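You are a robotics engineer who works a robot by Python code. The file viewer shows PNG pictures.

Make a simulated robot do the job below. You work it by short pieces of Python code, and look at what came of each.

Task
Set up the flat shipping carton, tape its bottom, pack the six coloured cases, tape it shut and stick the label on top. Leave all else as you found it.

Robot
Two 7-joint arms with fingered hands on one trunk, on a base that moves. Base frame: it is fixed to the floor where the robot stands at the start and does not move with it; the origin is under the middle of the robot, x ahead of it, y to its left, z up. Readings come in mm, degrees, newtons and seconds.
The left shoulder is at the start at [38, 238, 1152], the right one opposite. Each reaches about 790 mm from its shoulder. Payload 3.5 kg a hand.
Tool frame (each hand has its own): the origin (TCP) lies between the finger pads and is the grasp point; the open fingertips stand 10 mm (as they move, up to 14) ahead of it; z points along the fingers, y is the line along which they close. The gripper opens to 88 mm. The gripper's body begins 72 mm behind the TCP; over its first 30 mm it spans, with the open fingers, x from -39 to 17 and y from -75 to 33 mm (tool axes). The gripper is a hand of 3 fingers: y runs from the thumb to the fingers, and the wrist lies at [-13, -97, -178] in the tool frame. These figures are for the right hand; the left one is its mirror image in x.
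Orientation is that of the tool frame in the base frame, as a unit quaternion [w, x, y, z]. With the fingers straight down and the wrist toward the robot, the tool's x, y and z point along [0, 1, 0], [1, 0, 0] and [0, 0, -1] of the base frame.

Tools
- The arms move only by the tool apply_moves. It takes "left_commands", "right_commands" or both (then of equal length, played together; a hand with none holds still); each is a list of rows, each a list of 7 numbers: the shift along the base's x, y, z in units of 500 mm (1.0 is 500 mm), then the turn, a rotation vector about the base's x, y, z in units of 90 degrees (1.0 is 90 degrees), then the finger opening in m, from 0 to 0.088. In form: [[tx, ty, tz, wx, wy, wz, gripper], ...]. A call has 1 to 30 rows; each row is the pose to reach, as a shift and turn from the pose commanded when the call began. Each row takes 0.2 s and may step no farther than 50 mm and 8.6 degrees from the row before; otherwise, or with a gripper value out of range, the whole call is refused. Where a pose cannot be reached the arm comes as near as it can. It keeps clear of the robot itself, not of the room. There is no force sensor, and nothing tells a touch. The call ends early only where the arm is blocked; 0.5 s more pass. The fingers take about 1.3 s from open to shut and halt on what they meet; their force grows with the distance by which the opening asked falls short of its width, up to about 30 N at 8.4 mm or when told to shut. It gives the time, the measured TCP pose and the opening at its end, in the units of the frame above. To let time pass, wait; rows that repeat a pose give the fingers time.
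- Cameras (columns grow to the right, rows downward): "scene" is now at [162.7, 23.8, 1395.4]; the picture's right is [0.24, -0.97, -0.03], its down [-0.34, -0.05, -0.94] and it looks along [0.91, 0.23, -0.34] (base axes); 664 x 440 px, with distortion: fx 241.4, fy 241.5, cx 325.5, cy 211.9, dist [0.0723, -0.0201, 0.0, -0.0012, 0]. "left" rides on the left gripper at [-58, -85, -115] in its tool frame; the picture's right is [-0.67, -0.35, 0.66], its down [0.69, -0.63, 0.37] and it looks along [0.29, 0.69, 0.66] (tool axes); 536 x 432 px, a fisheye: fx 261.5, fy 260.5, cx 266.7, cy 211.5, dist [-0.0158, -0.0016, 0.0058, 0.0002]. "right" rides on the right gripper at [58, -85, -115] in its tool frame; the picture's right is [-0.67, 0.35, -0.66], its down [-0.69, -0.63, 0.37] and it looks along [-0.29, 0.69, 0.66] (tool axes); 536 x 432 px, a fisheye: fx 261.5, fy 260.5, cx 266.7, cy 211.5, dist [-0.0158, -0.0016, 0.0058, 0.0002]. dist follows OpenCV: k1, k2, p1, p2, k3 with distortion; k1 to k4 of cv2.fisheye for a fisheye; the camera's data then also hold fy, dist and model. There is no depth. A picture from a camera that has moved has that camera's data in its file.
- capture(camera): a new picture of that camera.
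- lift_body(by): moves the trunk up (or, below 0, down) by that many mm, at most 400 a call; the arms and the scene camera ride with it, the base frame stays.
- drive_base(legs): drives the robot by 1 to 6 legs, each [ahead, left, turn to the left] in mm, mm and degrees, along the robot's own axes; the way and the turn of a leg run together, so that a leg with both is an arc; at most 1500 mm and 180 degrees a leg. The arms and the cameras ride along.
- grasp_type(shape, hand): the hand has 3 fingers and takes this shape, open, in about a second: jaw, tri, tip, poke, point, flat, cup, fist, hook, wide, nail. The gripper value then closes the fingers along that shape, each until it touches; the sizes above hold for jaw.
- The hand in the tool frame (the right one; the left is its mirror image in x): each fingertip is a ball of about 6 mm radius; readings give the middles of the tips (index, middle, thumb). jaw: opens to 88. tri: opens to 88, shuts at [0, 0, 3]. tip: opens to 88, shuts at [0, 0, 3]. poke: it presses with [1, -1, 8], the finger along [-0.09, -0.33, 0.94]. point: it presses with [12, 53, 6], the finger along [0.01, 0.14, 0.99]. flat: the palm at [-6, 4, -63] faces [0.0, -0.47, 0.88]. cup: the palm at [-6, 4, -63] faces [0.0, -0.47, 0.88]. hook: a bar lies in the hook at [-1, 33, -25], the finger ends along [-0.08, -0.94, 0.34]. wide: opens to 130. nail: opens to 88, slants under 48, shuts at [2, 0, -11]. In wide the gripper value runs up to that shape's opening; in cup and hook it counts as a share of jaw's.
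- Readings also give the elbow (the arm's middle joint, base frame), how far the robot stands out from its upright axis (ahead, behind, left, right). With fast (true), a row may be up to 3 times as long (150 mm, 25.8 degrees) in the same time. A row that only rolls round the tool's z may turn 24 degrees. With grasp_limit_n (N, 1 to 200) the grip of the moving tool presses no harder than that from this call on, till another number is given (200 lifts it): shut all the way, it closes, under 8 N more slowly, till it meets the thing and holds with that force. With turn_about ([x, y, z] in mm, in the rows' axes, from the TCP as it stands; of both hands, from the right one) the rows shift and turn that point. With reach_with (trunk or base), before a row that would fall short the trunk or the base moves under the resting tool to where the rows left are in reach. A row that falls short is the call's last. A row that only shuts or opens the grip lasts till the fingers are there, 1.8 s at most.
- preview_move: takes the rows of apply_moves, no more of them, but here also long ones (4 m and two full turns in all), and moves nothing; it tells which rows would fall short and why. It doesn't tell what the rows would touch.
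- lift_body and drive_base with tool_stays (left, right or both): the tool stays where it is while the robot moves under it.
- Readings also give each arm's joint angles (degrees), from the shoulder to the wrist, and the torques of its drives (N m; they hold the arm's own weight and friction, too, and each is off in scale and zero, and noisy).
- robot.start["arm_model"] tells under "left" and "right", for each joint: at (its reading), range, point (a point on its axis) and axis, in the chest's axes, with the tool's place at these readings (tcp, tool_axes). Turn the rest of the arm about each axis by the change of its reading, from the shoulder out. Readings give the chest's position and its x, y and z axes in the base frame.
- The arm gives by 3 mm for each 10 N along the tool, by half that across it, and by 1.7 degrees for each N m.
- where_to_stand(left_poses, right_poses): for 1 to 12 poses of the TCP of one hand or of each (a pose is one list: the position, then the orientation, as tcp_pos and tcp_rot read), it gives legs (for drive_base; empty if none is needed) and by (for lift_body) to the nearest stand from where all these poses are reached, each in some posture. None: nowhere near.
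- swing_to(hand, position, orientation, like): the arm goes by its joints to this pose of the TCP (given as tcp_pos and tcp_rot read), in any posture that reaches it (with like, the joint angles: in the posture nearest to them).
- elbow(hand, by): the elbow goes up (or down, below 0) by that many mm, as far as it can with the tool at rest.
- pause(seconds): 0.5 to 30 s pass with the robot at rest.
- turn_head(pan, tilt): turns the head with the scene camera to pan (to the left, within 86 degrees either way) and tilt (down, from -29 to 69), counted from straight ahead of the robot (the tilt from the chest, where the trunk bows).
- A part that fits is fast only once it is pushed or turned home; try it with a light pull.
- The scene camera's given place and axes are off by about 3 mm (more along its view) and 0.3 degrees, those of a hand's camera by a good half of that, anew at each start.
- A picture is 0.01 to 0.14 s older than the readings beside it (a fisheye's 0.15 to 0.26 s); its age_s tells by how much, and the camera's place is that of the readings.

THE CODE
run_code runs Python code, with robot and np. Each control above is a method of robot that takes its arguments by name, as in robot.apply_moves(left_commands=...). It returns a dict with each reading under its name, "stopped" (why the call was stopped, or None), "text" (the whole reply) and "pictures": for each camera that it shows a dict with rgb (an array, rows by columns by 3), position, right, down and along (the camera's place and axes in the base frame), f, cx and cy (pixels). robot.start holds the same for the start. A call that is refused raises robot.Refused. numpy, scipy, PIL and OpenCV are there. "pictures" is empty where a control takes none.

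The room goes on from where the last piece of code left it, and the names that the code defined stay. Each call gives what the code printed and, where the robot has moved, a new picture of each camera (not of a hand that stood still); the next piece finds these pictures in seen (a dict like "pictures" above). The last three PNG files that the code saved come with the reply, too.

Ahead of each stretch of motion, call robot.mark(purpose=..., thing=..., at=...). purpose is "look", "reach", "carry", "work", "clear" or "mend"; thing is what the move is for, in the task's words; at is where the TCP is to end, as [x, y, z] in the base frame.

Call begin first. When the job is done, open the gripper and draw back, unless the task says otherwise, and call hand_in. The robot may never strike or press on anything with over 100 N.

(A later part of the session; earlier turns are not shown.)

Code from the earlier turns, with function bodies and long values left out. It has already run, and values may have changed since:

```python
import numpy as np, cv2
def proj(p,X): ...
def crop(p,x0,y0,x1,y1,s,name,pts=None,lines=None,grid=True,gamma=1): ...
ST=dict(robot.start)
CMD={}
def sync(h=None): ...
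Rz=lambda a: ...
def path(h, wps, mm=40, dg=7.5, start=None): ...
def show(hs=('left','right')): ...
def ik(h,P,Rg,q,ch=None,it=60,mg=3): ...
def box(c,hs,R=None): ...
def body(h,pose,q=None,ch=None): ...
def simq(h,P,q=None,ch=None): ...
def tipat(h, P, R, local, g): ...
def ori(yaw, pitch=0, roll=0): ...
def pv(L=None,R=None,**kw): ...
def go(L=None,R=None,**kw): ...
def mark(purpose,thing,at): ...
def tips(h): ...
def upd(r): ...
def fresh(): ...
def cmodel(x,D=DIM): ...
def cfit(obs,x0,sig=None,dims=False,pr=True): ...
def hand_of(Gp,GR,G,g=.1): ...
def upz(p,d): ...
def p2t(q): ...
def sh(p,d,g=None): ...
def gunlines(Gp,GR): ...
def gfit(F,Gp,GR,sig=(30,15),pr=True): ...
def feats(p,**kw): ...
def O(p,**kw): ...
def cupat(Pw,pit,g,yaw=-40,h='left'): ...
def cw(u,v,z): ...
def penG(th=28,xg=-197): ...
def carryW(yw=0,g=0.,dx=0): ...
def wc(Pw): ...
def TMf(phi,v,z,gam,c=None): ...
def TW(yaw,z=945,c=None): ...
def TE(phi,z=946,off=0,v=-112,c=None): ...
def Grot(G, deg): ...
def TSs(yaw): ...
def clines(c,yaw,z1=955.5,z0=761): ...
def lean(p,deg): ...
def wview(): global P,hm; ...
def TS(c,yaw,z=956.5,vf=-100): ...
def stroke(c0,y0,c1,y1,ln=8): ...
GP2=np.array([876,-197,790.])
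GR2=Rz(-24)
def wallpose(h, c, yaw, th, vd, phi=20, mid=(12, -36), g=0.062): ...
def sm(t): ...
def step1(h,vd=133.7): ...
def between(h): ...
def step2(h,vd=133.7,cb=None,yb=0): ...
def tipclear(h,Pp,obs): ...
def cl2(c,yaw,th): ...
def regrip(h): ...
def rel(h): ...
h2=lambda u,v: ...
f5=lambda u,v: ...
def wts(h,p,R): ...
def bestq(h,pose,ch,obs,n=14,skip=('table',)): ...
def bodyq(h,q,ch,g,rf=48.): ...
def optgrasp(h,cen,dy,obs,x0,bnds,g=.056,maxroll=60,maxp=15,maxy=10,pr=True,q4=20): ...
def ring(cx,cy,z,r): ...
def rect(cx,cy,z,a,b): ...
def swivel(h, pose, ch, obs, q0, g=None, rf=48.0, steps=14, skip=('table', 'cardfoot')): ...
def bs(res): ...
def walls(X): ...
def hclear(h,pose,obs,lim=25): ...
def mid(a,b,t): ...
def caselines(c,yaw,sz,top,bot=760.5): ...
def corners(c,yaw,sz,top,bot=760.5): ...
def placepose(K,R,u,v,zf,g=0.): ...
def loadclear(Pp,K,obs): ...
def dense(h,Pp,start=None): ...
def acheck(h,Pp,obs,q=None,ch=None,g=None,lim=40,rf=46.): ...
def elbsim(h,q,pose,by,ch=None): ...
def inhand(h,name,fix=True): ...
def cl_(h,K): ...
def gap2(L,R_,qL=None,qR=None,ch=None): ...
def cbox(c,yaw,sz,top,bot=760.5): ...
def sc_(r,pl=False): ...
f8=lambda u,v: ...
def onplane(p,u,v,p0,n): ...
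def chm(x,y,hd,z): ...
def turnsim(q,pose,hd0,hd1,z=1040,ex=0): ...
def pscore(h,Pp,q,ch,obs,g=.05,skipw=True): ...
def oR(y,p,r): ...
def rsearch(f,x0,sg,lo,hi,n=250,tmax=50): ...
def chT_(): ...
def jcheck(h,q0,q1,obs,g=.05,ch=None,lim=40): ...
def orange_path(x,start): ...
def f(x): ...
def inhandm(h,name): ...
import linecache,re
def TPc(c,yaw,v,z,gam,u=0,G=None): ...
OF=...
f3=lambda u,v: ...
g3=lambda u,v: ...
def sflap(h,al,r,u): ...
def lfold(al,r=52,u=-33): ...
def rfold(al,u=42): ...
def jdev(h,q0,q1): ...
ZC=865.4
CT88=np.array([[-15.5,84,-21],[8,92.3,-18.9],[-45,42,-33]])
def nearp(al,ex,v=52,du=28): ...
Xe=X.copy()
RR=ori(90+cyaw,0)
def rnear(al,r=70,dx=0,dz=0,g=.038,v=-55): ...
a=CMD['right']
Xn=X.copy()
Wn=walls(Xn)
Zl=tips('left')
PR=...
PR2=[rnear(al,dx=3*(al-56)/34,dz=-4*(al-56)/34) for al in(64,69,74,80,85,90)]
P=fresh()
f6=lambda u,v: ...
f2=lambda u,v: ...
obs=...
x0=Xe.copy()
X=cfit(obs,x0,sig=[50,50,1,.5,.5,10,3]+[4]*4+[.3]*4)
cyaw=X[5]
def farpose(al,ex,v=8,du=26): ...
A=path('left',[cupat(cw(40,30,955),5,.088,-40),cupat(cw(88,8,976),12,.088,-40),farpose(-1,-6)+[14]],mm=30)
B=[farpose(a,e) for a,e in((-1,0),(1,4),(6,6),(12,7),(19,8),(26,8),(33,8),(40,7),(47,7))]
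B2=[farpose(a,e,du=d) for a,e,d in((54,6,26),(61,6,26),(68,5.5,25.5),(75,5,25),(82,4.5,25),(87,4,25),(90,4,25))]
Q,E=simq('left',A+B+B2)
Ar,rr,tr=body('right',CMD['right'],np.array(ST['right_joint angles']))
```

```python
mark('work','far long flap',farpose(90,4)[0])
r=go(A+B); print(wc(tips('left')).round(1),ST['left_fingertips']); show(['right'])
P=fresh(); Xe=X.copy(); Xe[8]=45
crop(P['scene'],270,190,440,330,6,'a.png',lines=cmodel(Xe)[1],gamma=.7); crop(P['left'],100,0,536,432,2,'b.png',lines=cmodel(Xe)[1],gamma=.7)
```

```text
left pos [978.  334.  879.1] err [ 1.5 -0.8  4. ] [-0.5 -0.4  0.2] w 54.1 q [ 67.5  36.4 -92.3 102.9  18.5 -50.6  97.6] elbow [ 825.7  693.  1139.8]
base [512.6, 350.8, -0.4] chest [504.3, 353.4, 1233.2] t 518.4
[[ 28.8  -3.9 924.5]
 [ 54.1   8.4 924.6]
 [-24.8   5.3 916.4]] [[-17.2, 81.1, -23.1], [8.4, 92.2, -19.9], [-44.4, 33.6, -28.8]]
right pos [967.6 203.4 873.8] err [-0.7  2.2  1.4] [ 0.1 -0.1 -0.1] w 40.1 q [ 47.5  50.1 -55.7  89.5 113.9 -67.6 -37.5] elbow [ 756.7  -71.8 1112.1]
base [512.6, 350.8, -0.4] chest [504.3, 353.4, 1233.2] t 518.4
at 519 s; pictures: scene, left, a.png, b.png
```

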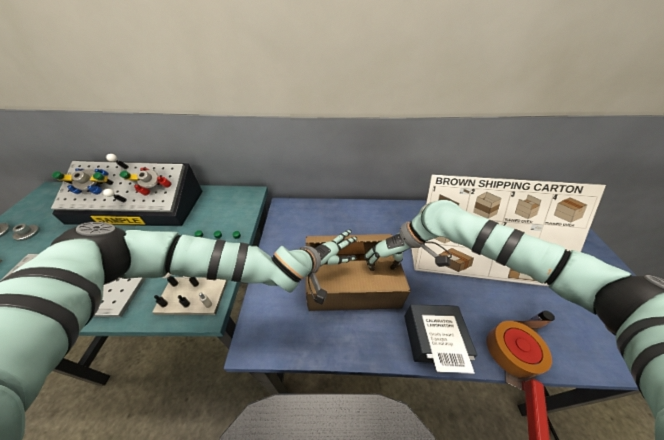

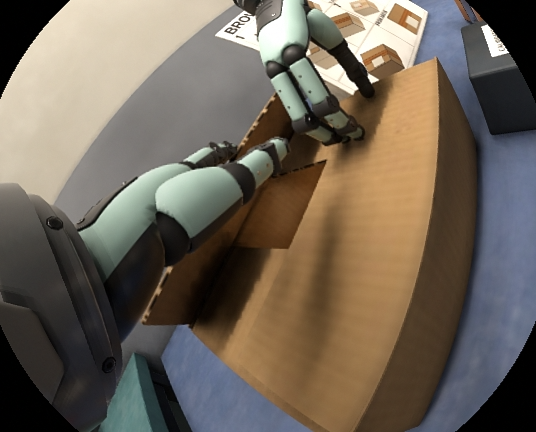

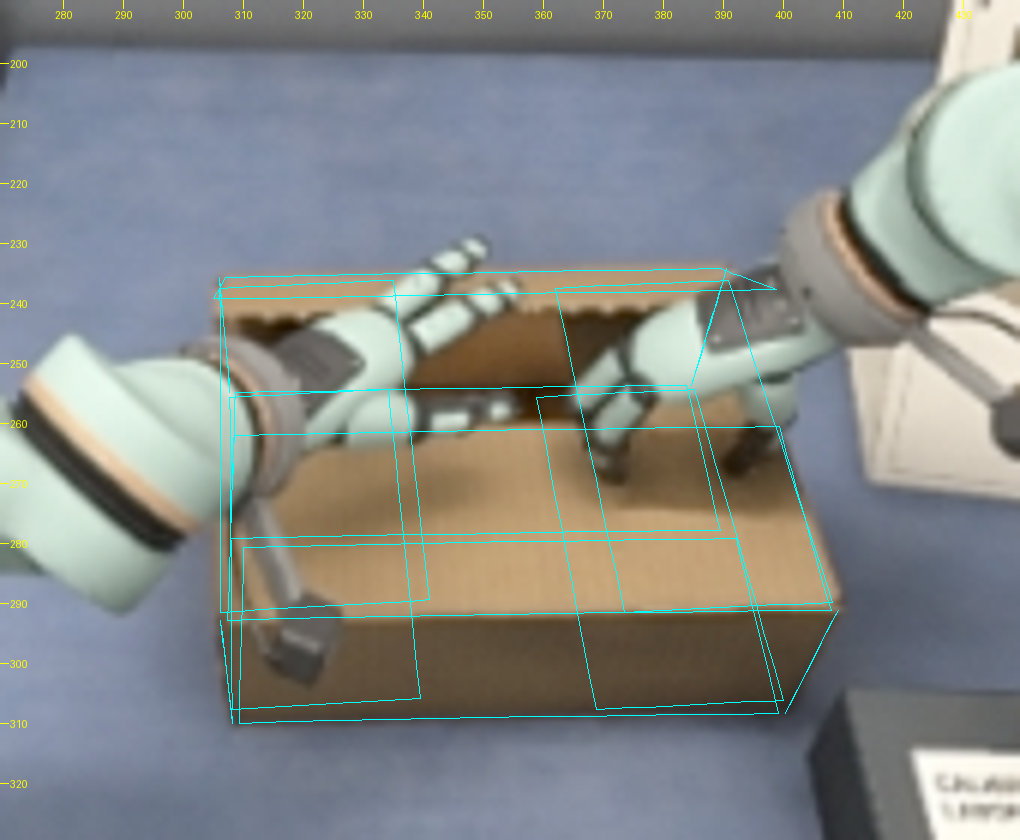

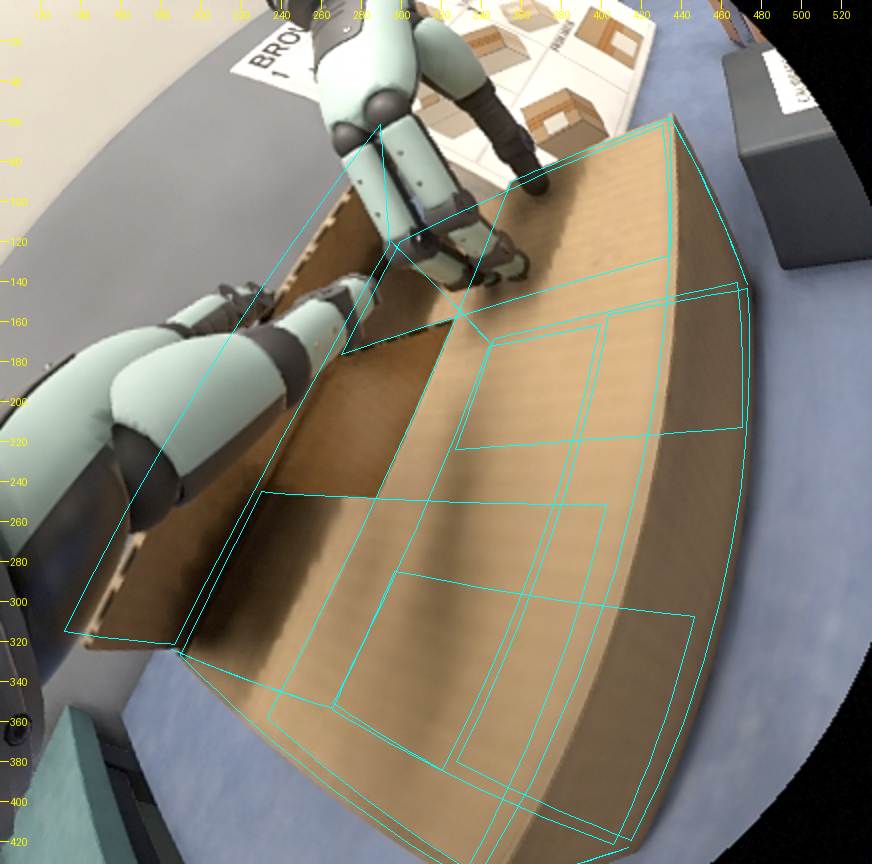

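```python
r=go(B2); print(wc(tips('left')).round(1),ST['left_fingertips']); show(['right'])
P=fresh(); Xe=X.copy(); Xe[8]=90
crop(P['scene'],270,190,440,330,6,'a.png',lines=cmodel(Xe)[1],gamma=.7); crop(P['left'],100,0,536,432,2,'b.png',gamma=.7); crop(P['right'],60,60,440,432,3,'c.png',gamma=.7)
```

```text
left pos [956.6 330.1 833.5] err [0.2 0.3 2.2] [-0.6 -0.5  0.4] w 48.6 q [ 59.1  33.2 -92.   99.7   6.8 -50.9 100.9] elbow [ 809.   688.2 1096.8]
base [512.6, 350.9, -0.4] chest [504.2, 354.1, 1233.5] t 520.5
[[  7.8  -3.6 876.2]
 [ 29.6   7.3 875.6]
 [-47.3   2.8 871.7]] [[-14.2, 79.1, -18.1], [8.1, 88.2, -14.4], [-44.4, 33.6, -28.8]]
right pos [967.9 202.6 874. ] err [-0.4  1.4  1.6] [ 0.1 -0.1 -0.1] w 37.3 q [ 47.4  50.  -55.7  89.4 113.9 -67.5 -37.6] elbow [ 756.7  -71.8 1112.1]
base [512.6, 350.9, -0.4] chest [504.2, 354.1, 1233.5] t 520.5
at 521 s; pictures: scene, left, a.png, b.png, c.png
```

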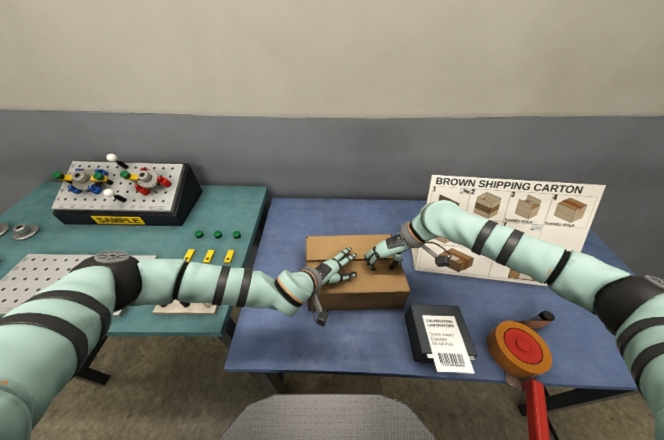

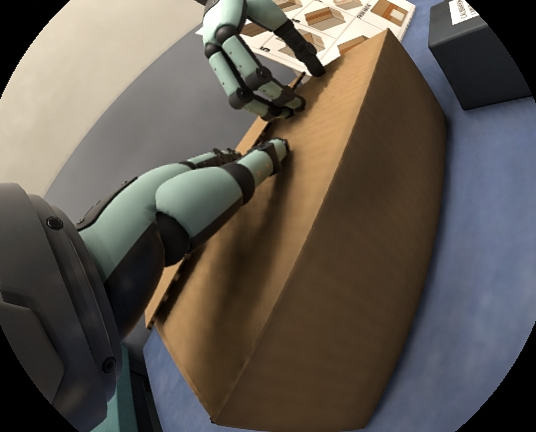

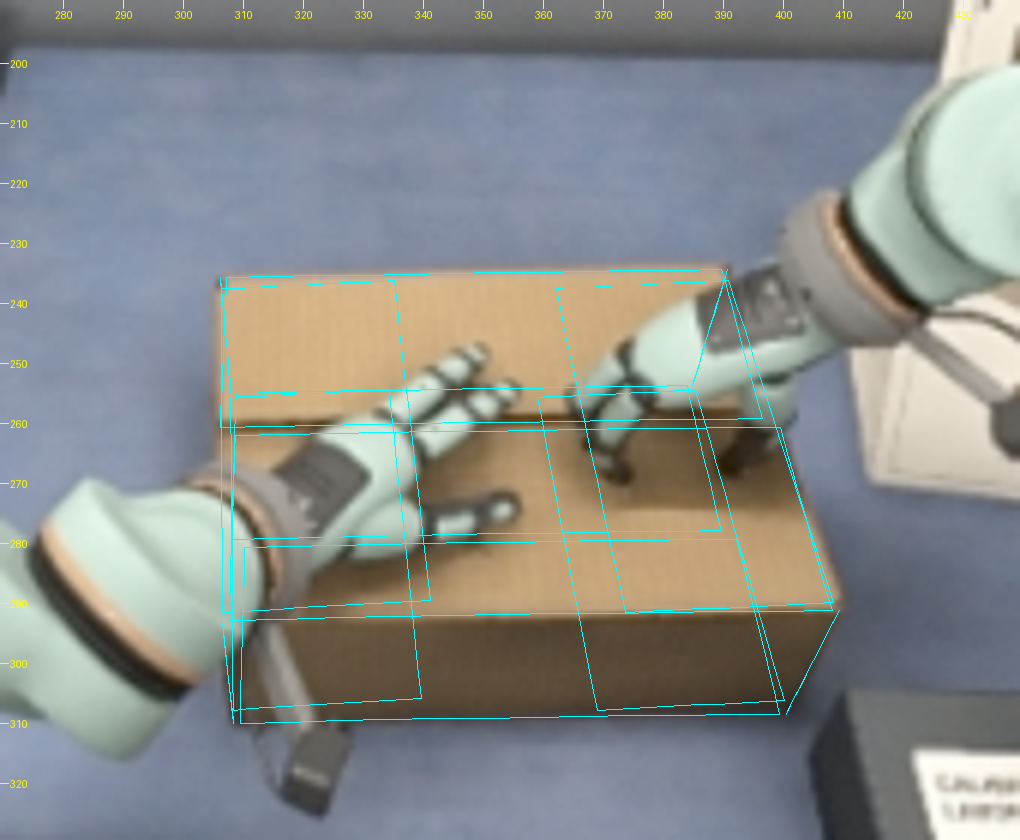

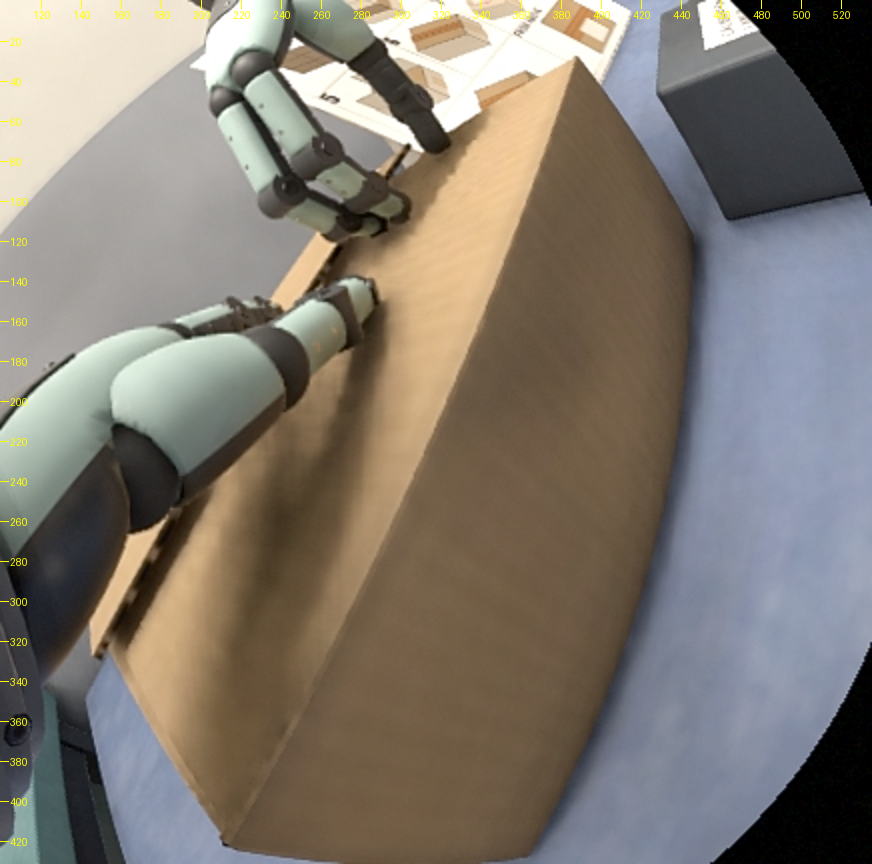

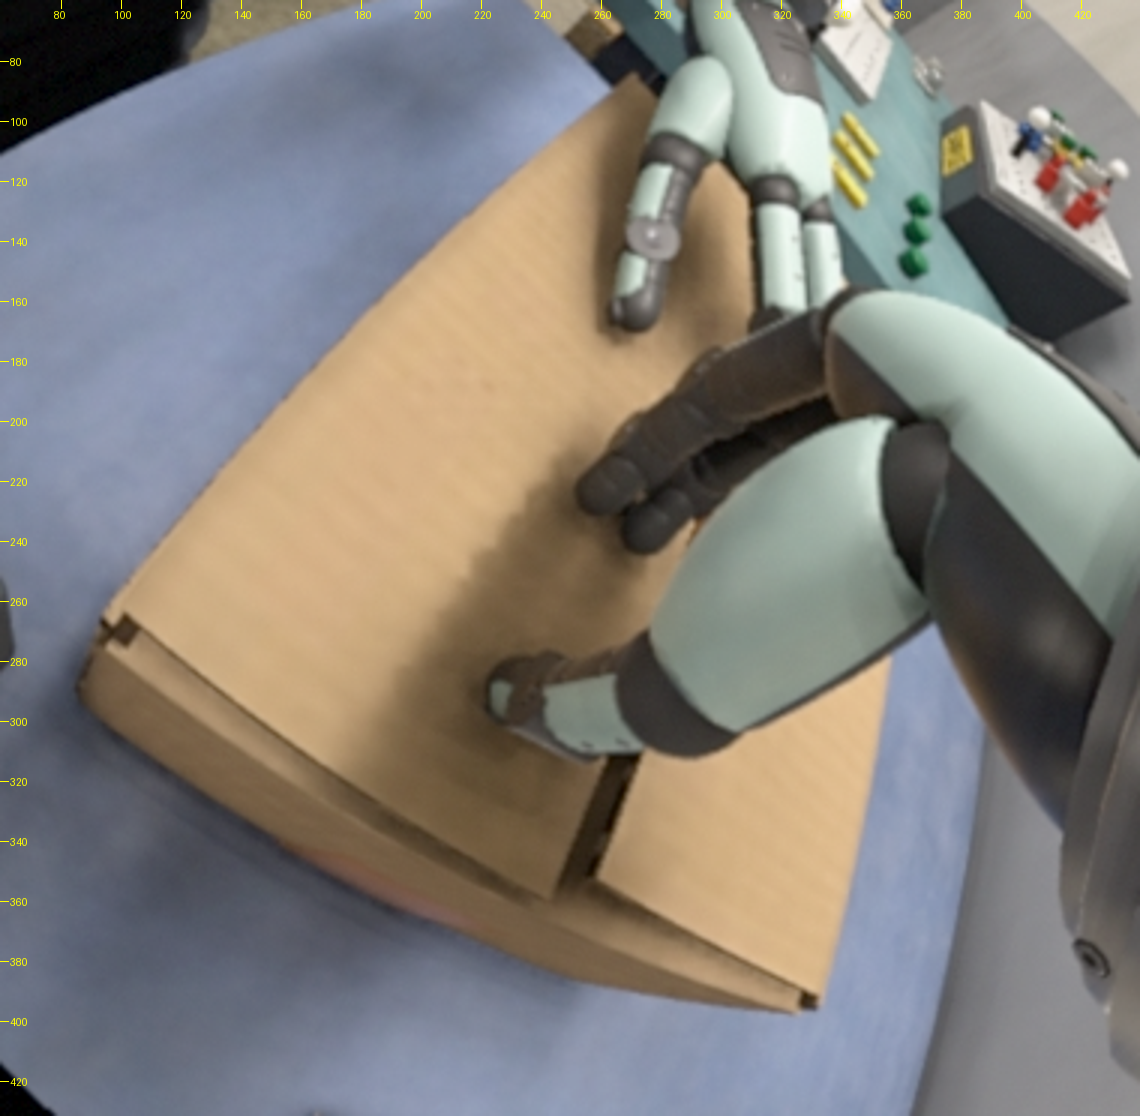

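```python
gl=gunlines(GP2,GR2); crop(P['scene'],470,290,600,440,7,'a.png',lines=gl,gamma=.8); crop(P['scene'],470,290,600,440,7,'b.png',gamma=.7)
GN=penG(26,-196); pg=hand_of(GP2,GR2,GN,.058); pre=sh(pg,GR2.apply([-4,-46,0]))
Wp=carryW(-10,.058,dx=-20); a=CMD['right']
PR=path('right',[sh(a,[-4,-8,70]),sh(Wp[3],[0,-10,0])+[48],sh(Wp[2],[0,-35,0])+[48],sh(Wp[1],[-10,-60,0])+[48],pre+[30]])
OG={**OF,'gun':box((765,-98,790),(155,68,32),Rz(-24))}
Q=acheck('right',PR,OG,lim=60); print(Q[::4].round()); print(pv(R=PR))
```

```text
right n 30 err 0.021 margin 3 qend [ -7.  23.  20.  16. -73. 161. -40.] elb [513. -13. 958.] {'table': (30, 'thumb', 28), 'gun': (-30, 'cam', 26)}
[[ 50.  53. -55.  92. 117. -70. -35.]
 [ 39.  69. -44. 105. 118. -54. -30.]
 [ 18.  82. -30. 112. 118. -25. -30.]
 [ -5.  92. -16. 116. 121.   5. -29.]
 [-26.  92.  -4. 117. 112.  32. -24.]
 [-29.  67.  -5. 100.  53.  53.  -6.]
 [-25.  48. -13.  68.   7. 101. -11.]
 [-14.  32. -13.  34. -23. 139. -30.]]
right hand would fall short: row 30 (row 30: joint 6 at its end (1 is at the shoulder); short by 8.0 mm and 0.0 degrees; the last pose is in reach with the trunk moved by -100.0 mm; with reach_with the robot looks for a place from which the rows are in reach)
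right fingertips at the last pose, as now bent (base frame): [[693.0, -118.0, 814.0], [694.0, -132.0, 815.0], [693.0, -123.0, 765.0]]
at 521 s; pictures: scene, a.png, b.png
```

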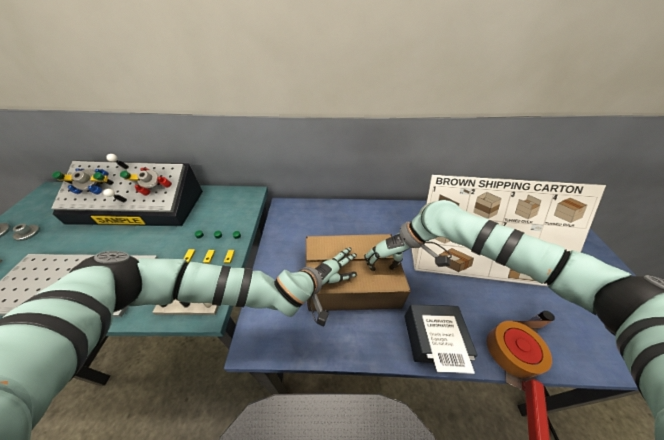

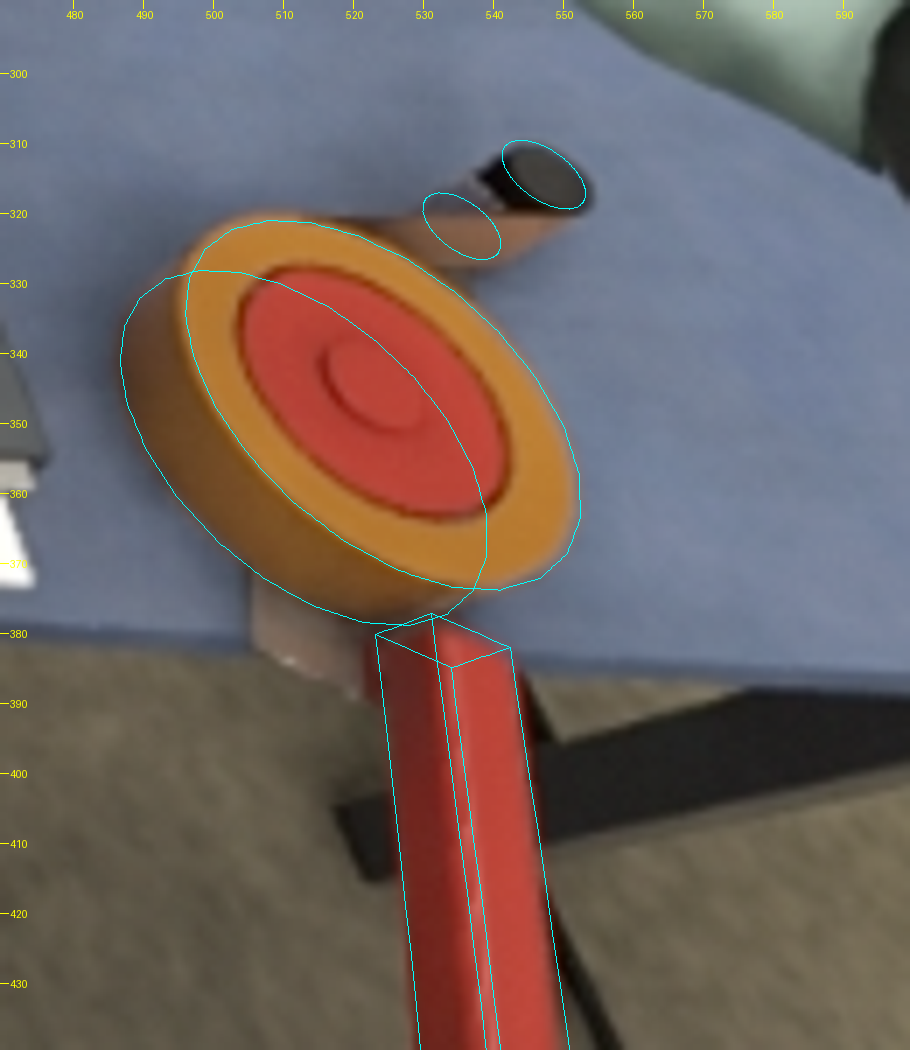

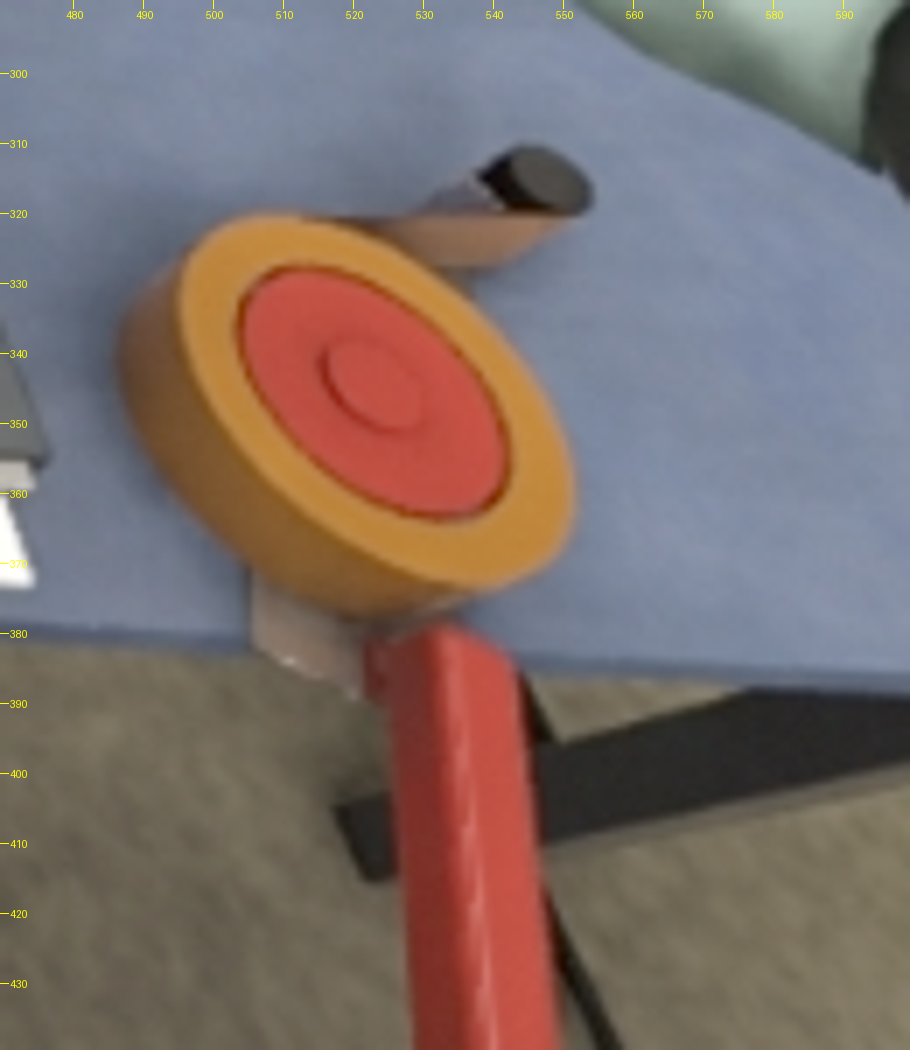

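```python
f7=lambda u,v:(470+u/7-.5,290+v/7-.5)
F=feats(P['scene'],at_roller=[f7(545,178)],at_roll=[f7(374,386)],rim=[f7(180,300),f7(270,215),f7(430,258),f7(576,480),f7(490,586),f7(300,515)],rim_m=[f7(120,360),f7(190,510)],handle=[f7(388,700),f7(402,850),f7(414,1030),f7(522,690),f7(540,850),f7(559,1030)])
GP1,GR1=gfit(F,GP2,GR2,sig=(3,1))
GP1=np.array([GP1[0],GP1[1],790.]); GR1=Rz(GR1.as_euler('ZYX',degrees=True)[0])
def gunobs(Gp,GR): return {'handle':box(Gp+GR.apply([-229.5,38.2,0]),(66,10,15),GR),'roll':box(Gp+GR.apply([-105.7,60.5,0]),(50,50,26),GR),'plate':box(Gp+GR.apply([-85,35,-25]),(95,50,3),GR),'roller':box(Gp,(12,12,25),GR)}
OG={**OF,**gunobs(GP1,GR1)}
pg=hand_of(GP1,GR1,GN,.058); pre=sh(pg,GR1.apply([-4,-46,0])); Wp=carryW(-10,.058,dx=-20); a=CMD['right']
PR1=path('right',[sh(a,[-2,-6,30])+[15],sh(a,[-4,-25,75]),sh(Wp[3],[0,-10,0])+[48]]); Q=acheck('right',PR1,OG,lim=60)
b=ST['robot x, y, heading']; ch2=chm(b[0],b[1],b[2],1165); s_=upz(PR1[-1],-65); q,e=ik('right',s_[0],s_[1],Q[-1],ch2); print(s_[0],q.round())
PR2=path('right',[sh(Wp[2],[0,-35,0])+[48],sh(Wp[1],[-10,-60,0])+[48],pre+[30],pg+[15]],start=s_)
Q=acheck('right',PR2[:-4],OG,q=q,ch=ch2,lim=60); Q,E=simq('right',PR2,q,ch2); print(Q[::3].round(),Q[-1].round())
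ql,e=ik('left',CMD['left'][0],CMD['left'][1],ST['left_joint angles'],ch2); print(ql.round())
```

```text
roller [ 876.2 -197.2  790.6] euler zyx [-24.3   0.2  -0.2]
[('s@roller', 2.1), ('s@roll', 0.7), ('srim', 1.0), ('srim', 0.6), ('srim', 3.8), ('srim', -0.9), ('srim', -0.1), ('srim', 2.4), ('srim-', -0.2), ('srim-', -0.1), ('shandle', -0.3), ('shandle', 0.2), ('shandle', 1.6), ('shandle', 2.7), ('shandle', 1.5), ('shandle', 0.2)]
right n 19 err 0.001 margin 26 qend [-21.  97.  -5. 118. 131.  26. -32.] elb [ 541. -189. 1259.] {}
[965.4 -66.8 984.3] [-35.  98.  11. 121. 127.  29. -29.]
right n 14 err 0.002 margin 23 qend [-28.  29.   0.  61. -19. 121. -20.] elb [407. -31. 937.] {'table': (29, 'thumb', 12), 'handle': (22, 'cam', 10), 'roll': (12, 'thumb', 10), 'plate': (1, 'thumb', 12)}
[[-36.  88.  13. 121. 118.  27. -30.]
 [-36.  62.  18. 116.  64.  26.  -1.]
 [-38.  55.   8. 100.  27.  67.   1.]
 [-35.  43.   3.  84.   4.  92.  -6.]
 [-30.  33.   0.  69. -12. 112. -15.]
 [-28.  28.  -1.  66. -18. 116. -20.]] [-29.  27.  -2.  69. -17. 113. -21.]
[ 68.  40. -89. 114.  19. -60.  99.]
at 521 s; pictures: none, as the robot has not moved
```

```python
TOP=866.6
LB=cupat(cw(27.75,8,TOP-3.5),13,.062,-40+cyaw)
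PL=path('left',[LB],mm=4); PL=PL+[LB]*(len(PR1)-len(PL))
mark('reach','tape gun',pg[0])
r=go(PL,PR1); print(wc(tips('left')).round(1))
cl=[CMD['left'][0].copy(),CMD['left'][1],CMD['left'][2]]; gr=CMD['right'][2]
r=upd(robot.lift_body(by=-62,tool_stays='left')); print(r['stopped']); sync('right'); CMD['right'][2]=gr; show(); print(wc(tips('left')).round(1))
```

```text
left pos [956.  329.9 834.4] err [ 1.1 -1.1  5.5] [-1.  -0.6  0.1] w 43.7 q [ 61.1  32.8 -93.2  98.8  11.2 -49.8  99.2] elbow [ 811.7  685.2 1107. ]
right pos [ 967.   -67.3 1049.4] err [ 1.6 -0.5  0.1] [-0.1  0.1  0. ] w 58.5 q [-21.1  95.6  -4.6 118.4 131.6  25.6 -34.2] elbow [ 541.7 -187.1 1258.3]
base [512.6, 350.9, -0.4] chest [503.8, 352.6, 1238.1] t 525.7
[[  6.   -4.  871. ]
 [ 28.9   7.  869.6]
 [-46.6   1.6 871.7]]
None
left pos [955.7 329.8 834.3] err [ 0.8 -1.2  5.4] [-1.  -0.6  0.1] w 44.2 q [ 69.8  38.9 -90.7 112.8  22.3 -60.3  99.6] elbow [ 842.4  700.  1077.4]
right pos [964.1 -67.7 987.1] err [0. 0. 0.] [0. 0. 0.] w 58.9 q [-40.7 100.2  13.7 120.7 122.2  31.  -24.3] elbow [ 556.5 -183.7 1221.7]
base [512.7, 350.9, -0.4] chest [520.5, 353.2, 1172.4] t 527.4
[[  5.7  -4.1 870.9]
 [ 28.3   6.2 869.1]
 [-47.1   0.3 872.8]]
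at 527 s; pictures: scene, right
```

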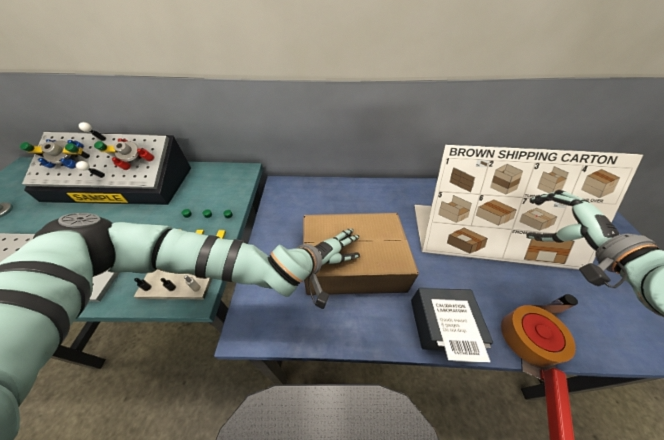

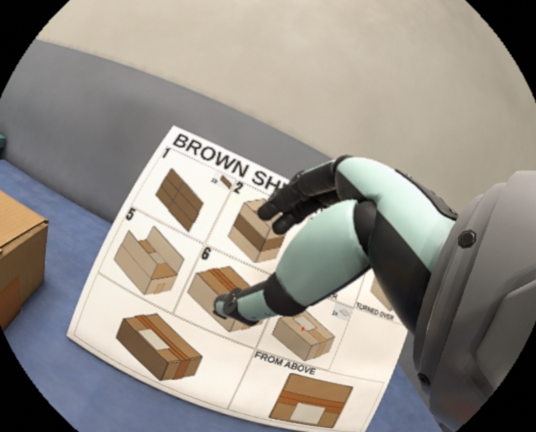

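```python
PR2=path('right',[sh(Wp[2],[0,-35,0])+[48],sh(Wp[1],[-10,-60,0])+[48],pre+[30]])
near=sh(pg,GR1.apply([-1,-14,0])); PR3=path('right',[near],mm=12,start=PR2[-1])
acheck('right',PR2,OG,lim=50)
r=upd(robot.turn_head(pan=-45,tilt=58))
r=go(R=PR2); print(GR1.inv().apply(tips('right')-GP1).round(1))
P=fresh(); gl=gunlines(GP1,GR1); q=proj(P['scene'],np.array([[720,-100,792.]]))[0]; x0,y0=int(q[0])-70,int(q[1])-80
crop(P['scene'],x0,y0,x0+150,min(y0+150,440),7,'a.png',lines=gl,pts=tips('right'),gamma=.8); crop(P['right'],100,20,450,380,3,'b.png',lines=gl,gamma=.7,pts=tips('right'))
```

```text
right n 14 err 0.001 margin 24 qend [-27.  31.  -3.  58. -19. 124. -23.] elb [417. -36. 943.] {'table': (29, 'thumb', 12), 'handle': (22, 'cam', 10), 'roll': (12, 'thumb', 10), 'plate': (1, 'thumb', 12)}
right pos [ 690.2 -122.9  789.8] err [-0.6 -1.  -0.2] [0.4 0.2 0.2] w 58.9 q [-27.2  30.7  -2.3  58.6 -18.7 123.5 -21.9] elbow [415.7 -33.9 939.9]
base [512.6, 350.8, -0.4] chest [519.9, 352.2, 1172.1] t 532.4
[[-199.1   -2.7   34.9]
 [-193.6  -15.8   35.1]
 [-198.1   -6.8  -34.9]]
at 532 s; pictures: scene, right, a.png, b.png
```

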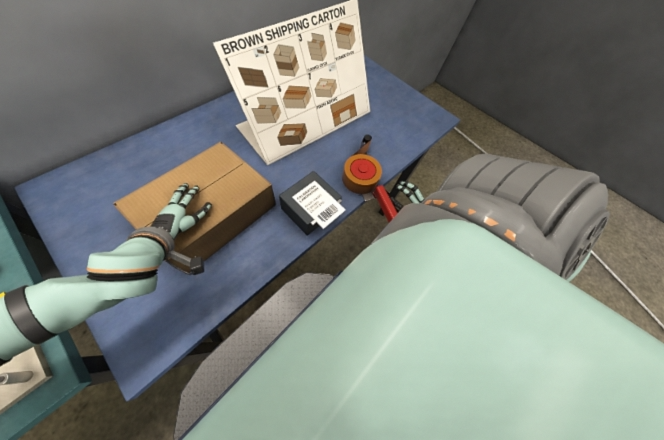

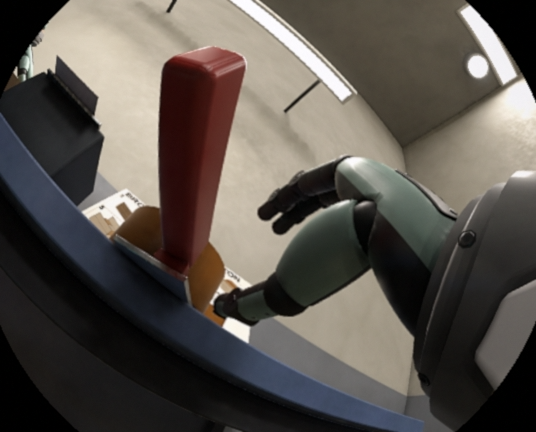

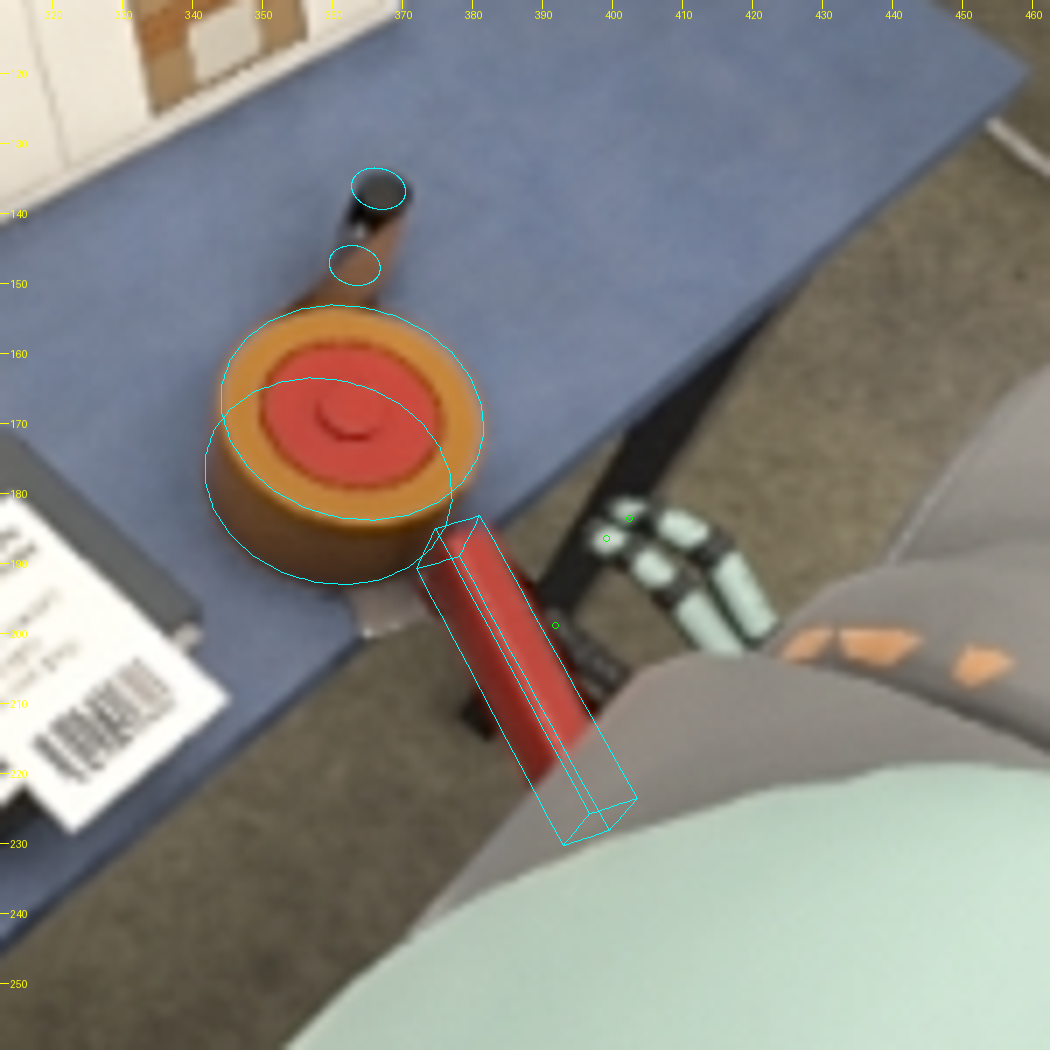

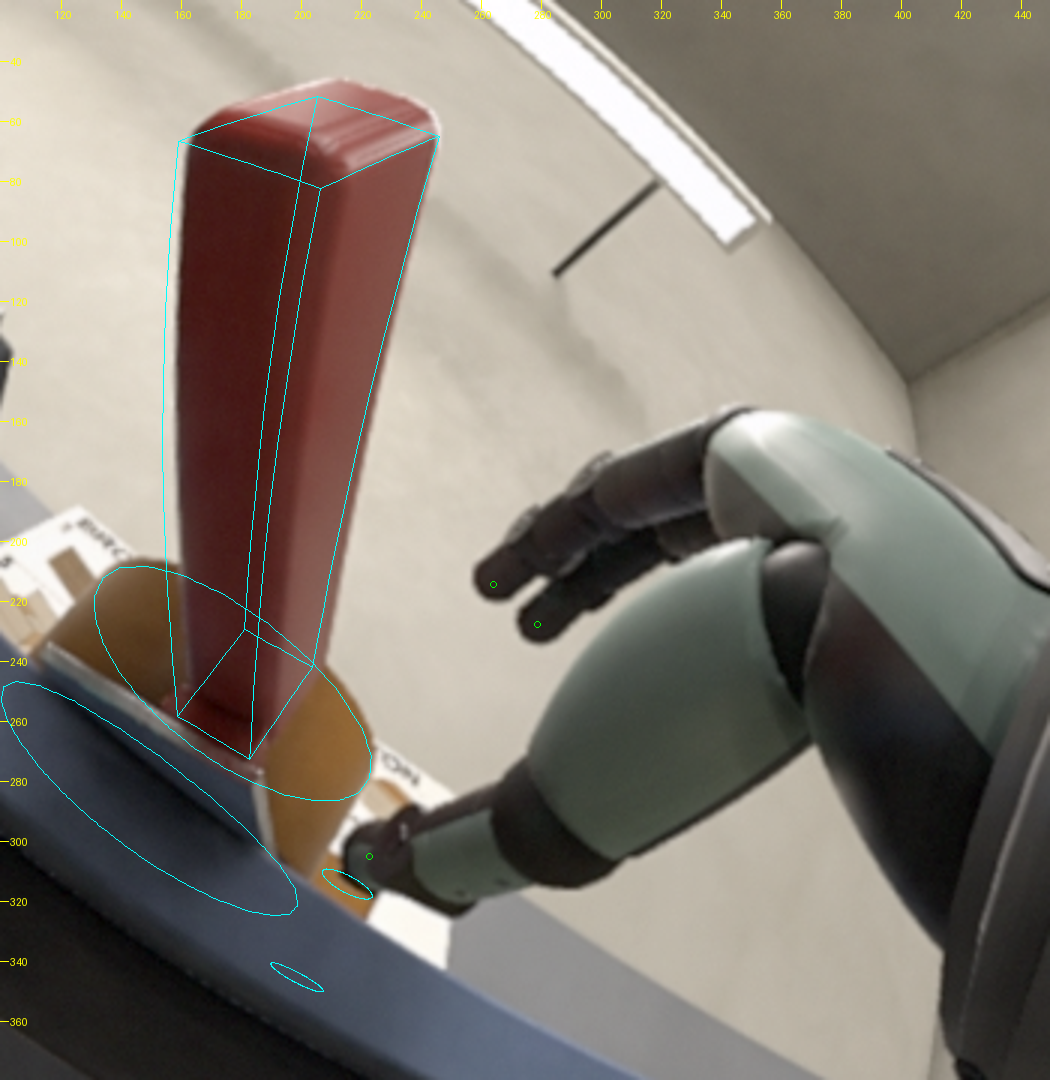

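```python
import inspect
cells={int(k[4:]):''.join(v[2]) for k,v in linecache.cache.items() if re.fullmatch(r'code\d+',k)}
K=max(cells)
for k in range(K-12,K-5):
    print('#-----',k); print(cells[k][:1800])
P=fresh(); gl=gunlines(GP1,GR1)
crop(P['scene'],0,0,664,440,2,'/tmp/a.png',lines=gl,gamma=.8)
crop(P['right'],0,0,536,432,2,'/tmp/b.png',lines=gl,gamma=.7)
crop(P['left'],0,0,536,432,2,'/tmp/c.png',gamma=.7)
show()
```

```text
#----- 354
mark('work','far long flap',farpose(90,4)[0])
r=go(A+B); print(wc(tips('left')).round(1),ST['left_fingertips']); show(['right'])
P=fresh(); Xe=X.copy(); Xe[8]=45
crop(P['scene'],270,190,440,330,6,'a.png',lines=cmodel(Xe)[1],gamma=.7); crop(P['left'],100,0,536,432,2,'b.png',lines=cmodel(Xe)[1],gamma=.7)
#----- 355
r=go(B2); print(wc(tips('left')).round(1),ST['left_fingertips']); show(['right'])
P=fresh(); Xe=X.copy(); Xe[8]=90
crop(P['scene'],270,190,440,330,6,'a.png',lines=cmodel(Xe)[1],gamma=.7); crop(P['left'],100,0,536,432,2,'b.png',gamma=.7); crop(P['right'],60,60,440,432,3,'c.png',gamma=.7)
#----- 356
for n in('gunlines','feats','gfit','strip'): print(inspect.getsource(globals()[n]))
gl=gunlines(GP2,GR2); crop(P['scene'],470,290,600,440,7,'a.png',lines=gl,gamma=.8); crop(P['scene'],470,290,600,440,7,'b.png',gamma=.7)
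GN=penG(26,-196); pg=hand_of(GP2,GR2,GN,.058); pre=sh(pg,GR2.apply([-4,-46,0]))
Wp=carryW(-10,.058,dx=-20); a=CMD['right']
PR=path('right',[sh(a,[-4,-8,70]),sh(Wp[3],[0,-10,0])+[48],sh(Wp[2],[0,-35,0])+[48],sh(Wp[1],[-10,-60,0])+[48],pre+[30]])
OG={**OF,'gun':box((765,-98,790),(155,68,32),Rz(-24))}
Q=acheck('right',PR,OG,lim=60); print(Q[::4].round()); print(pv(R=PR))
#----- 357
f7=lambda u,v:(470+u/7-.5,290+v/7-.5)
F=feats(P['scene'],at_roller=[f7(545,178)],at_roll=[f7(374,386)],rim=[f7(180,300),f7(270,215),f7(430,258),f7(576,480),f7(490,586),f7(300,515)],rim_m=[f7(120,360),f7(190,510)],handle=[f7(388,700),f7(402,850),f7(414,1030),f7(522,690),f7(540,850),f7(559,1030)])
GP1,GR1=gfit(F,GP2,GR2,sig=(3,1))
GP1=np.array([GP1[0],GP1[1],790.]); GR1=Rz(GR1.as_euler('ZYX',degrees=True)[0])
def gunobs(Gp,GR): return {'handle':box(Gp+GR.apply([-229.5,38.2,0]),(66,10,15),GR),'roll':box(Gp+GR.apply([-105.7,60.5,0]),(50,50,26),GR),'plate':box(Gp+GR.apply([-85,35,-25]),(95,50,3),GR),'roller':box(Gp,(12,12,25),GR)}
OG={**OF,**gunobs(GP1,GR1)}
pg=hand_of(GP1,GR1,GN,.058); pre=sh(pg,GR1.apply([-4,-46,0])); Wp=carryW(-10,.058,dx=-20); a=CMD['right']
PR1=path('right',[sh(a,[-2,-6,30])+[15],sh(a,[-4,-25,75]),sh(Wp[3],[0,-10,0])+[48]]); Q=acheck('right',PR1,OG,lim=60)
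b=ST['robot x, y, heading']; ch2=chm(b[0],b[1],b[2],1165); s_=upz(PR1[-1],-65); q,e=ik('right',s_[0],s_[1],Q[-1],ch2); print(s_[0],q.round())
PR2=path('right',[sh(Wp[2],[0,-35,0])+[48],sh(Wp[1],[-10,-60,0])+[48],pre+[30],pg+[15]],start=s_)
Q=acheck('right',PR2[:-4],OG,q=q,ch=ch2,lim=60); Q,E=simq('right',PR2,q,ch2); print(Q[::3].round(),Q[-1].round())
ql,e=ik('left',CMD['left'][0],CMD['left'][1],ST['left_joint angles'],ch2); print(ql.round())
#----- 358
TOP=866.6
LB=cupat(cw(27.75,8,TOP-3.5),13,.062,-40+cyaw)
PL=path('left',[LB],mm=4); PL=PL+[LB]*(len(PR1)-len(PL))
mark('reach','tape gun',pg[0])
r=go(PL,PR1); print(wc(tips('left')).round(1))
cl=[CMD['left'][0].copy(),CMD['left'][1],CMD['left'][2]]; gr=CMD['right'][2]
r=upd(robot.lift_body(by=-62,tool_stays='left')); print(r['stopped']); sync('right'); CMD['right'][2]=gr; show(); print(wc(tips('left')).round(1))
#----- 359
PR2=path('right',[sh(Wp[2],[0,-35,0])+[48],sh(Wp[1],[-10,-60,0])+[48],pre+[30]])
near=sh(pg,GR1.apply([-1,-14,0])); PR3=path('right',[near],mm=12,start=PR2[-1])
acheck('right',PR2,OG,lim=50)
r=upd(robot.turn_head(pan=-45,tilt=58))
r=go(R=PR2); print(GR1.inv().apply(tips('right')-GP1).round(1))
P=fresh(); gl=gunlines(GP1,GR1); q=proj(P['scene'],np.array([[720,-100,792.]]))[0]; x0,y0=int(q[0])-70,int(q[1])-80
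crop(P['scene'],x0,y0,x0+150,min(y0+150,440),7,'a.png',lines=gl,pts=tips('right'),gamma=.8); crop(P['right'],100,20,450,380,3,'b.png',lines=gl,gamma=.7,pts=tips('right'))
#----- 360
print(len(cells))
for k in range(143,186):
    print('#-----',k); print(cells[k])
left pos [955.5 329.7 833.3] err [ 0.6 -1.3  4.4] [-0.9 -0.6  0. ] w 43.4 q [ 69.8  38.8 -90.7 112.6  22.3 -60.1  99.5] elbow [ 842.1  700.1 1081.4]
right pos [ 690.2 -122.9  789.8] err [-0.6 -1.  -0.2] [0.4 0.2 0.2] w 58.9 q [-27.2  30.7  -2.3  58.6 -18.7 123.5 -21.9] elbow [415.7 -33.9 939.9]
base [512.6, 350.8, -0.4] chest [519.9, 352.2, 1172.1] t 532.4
at 532 s; pictures: a.png, b.png, c.png
```

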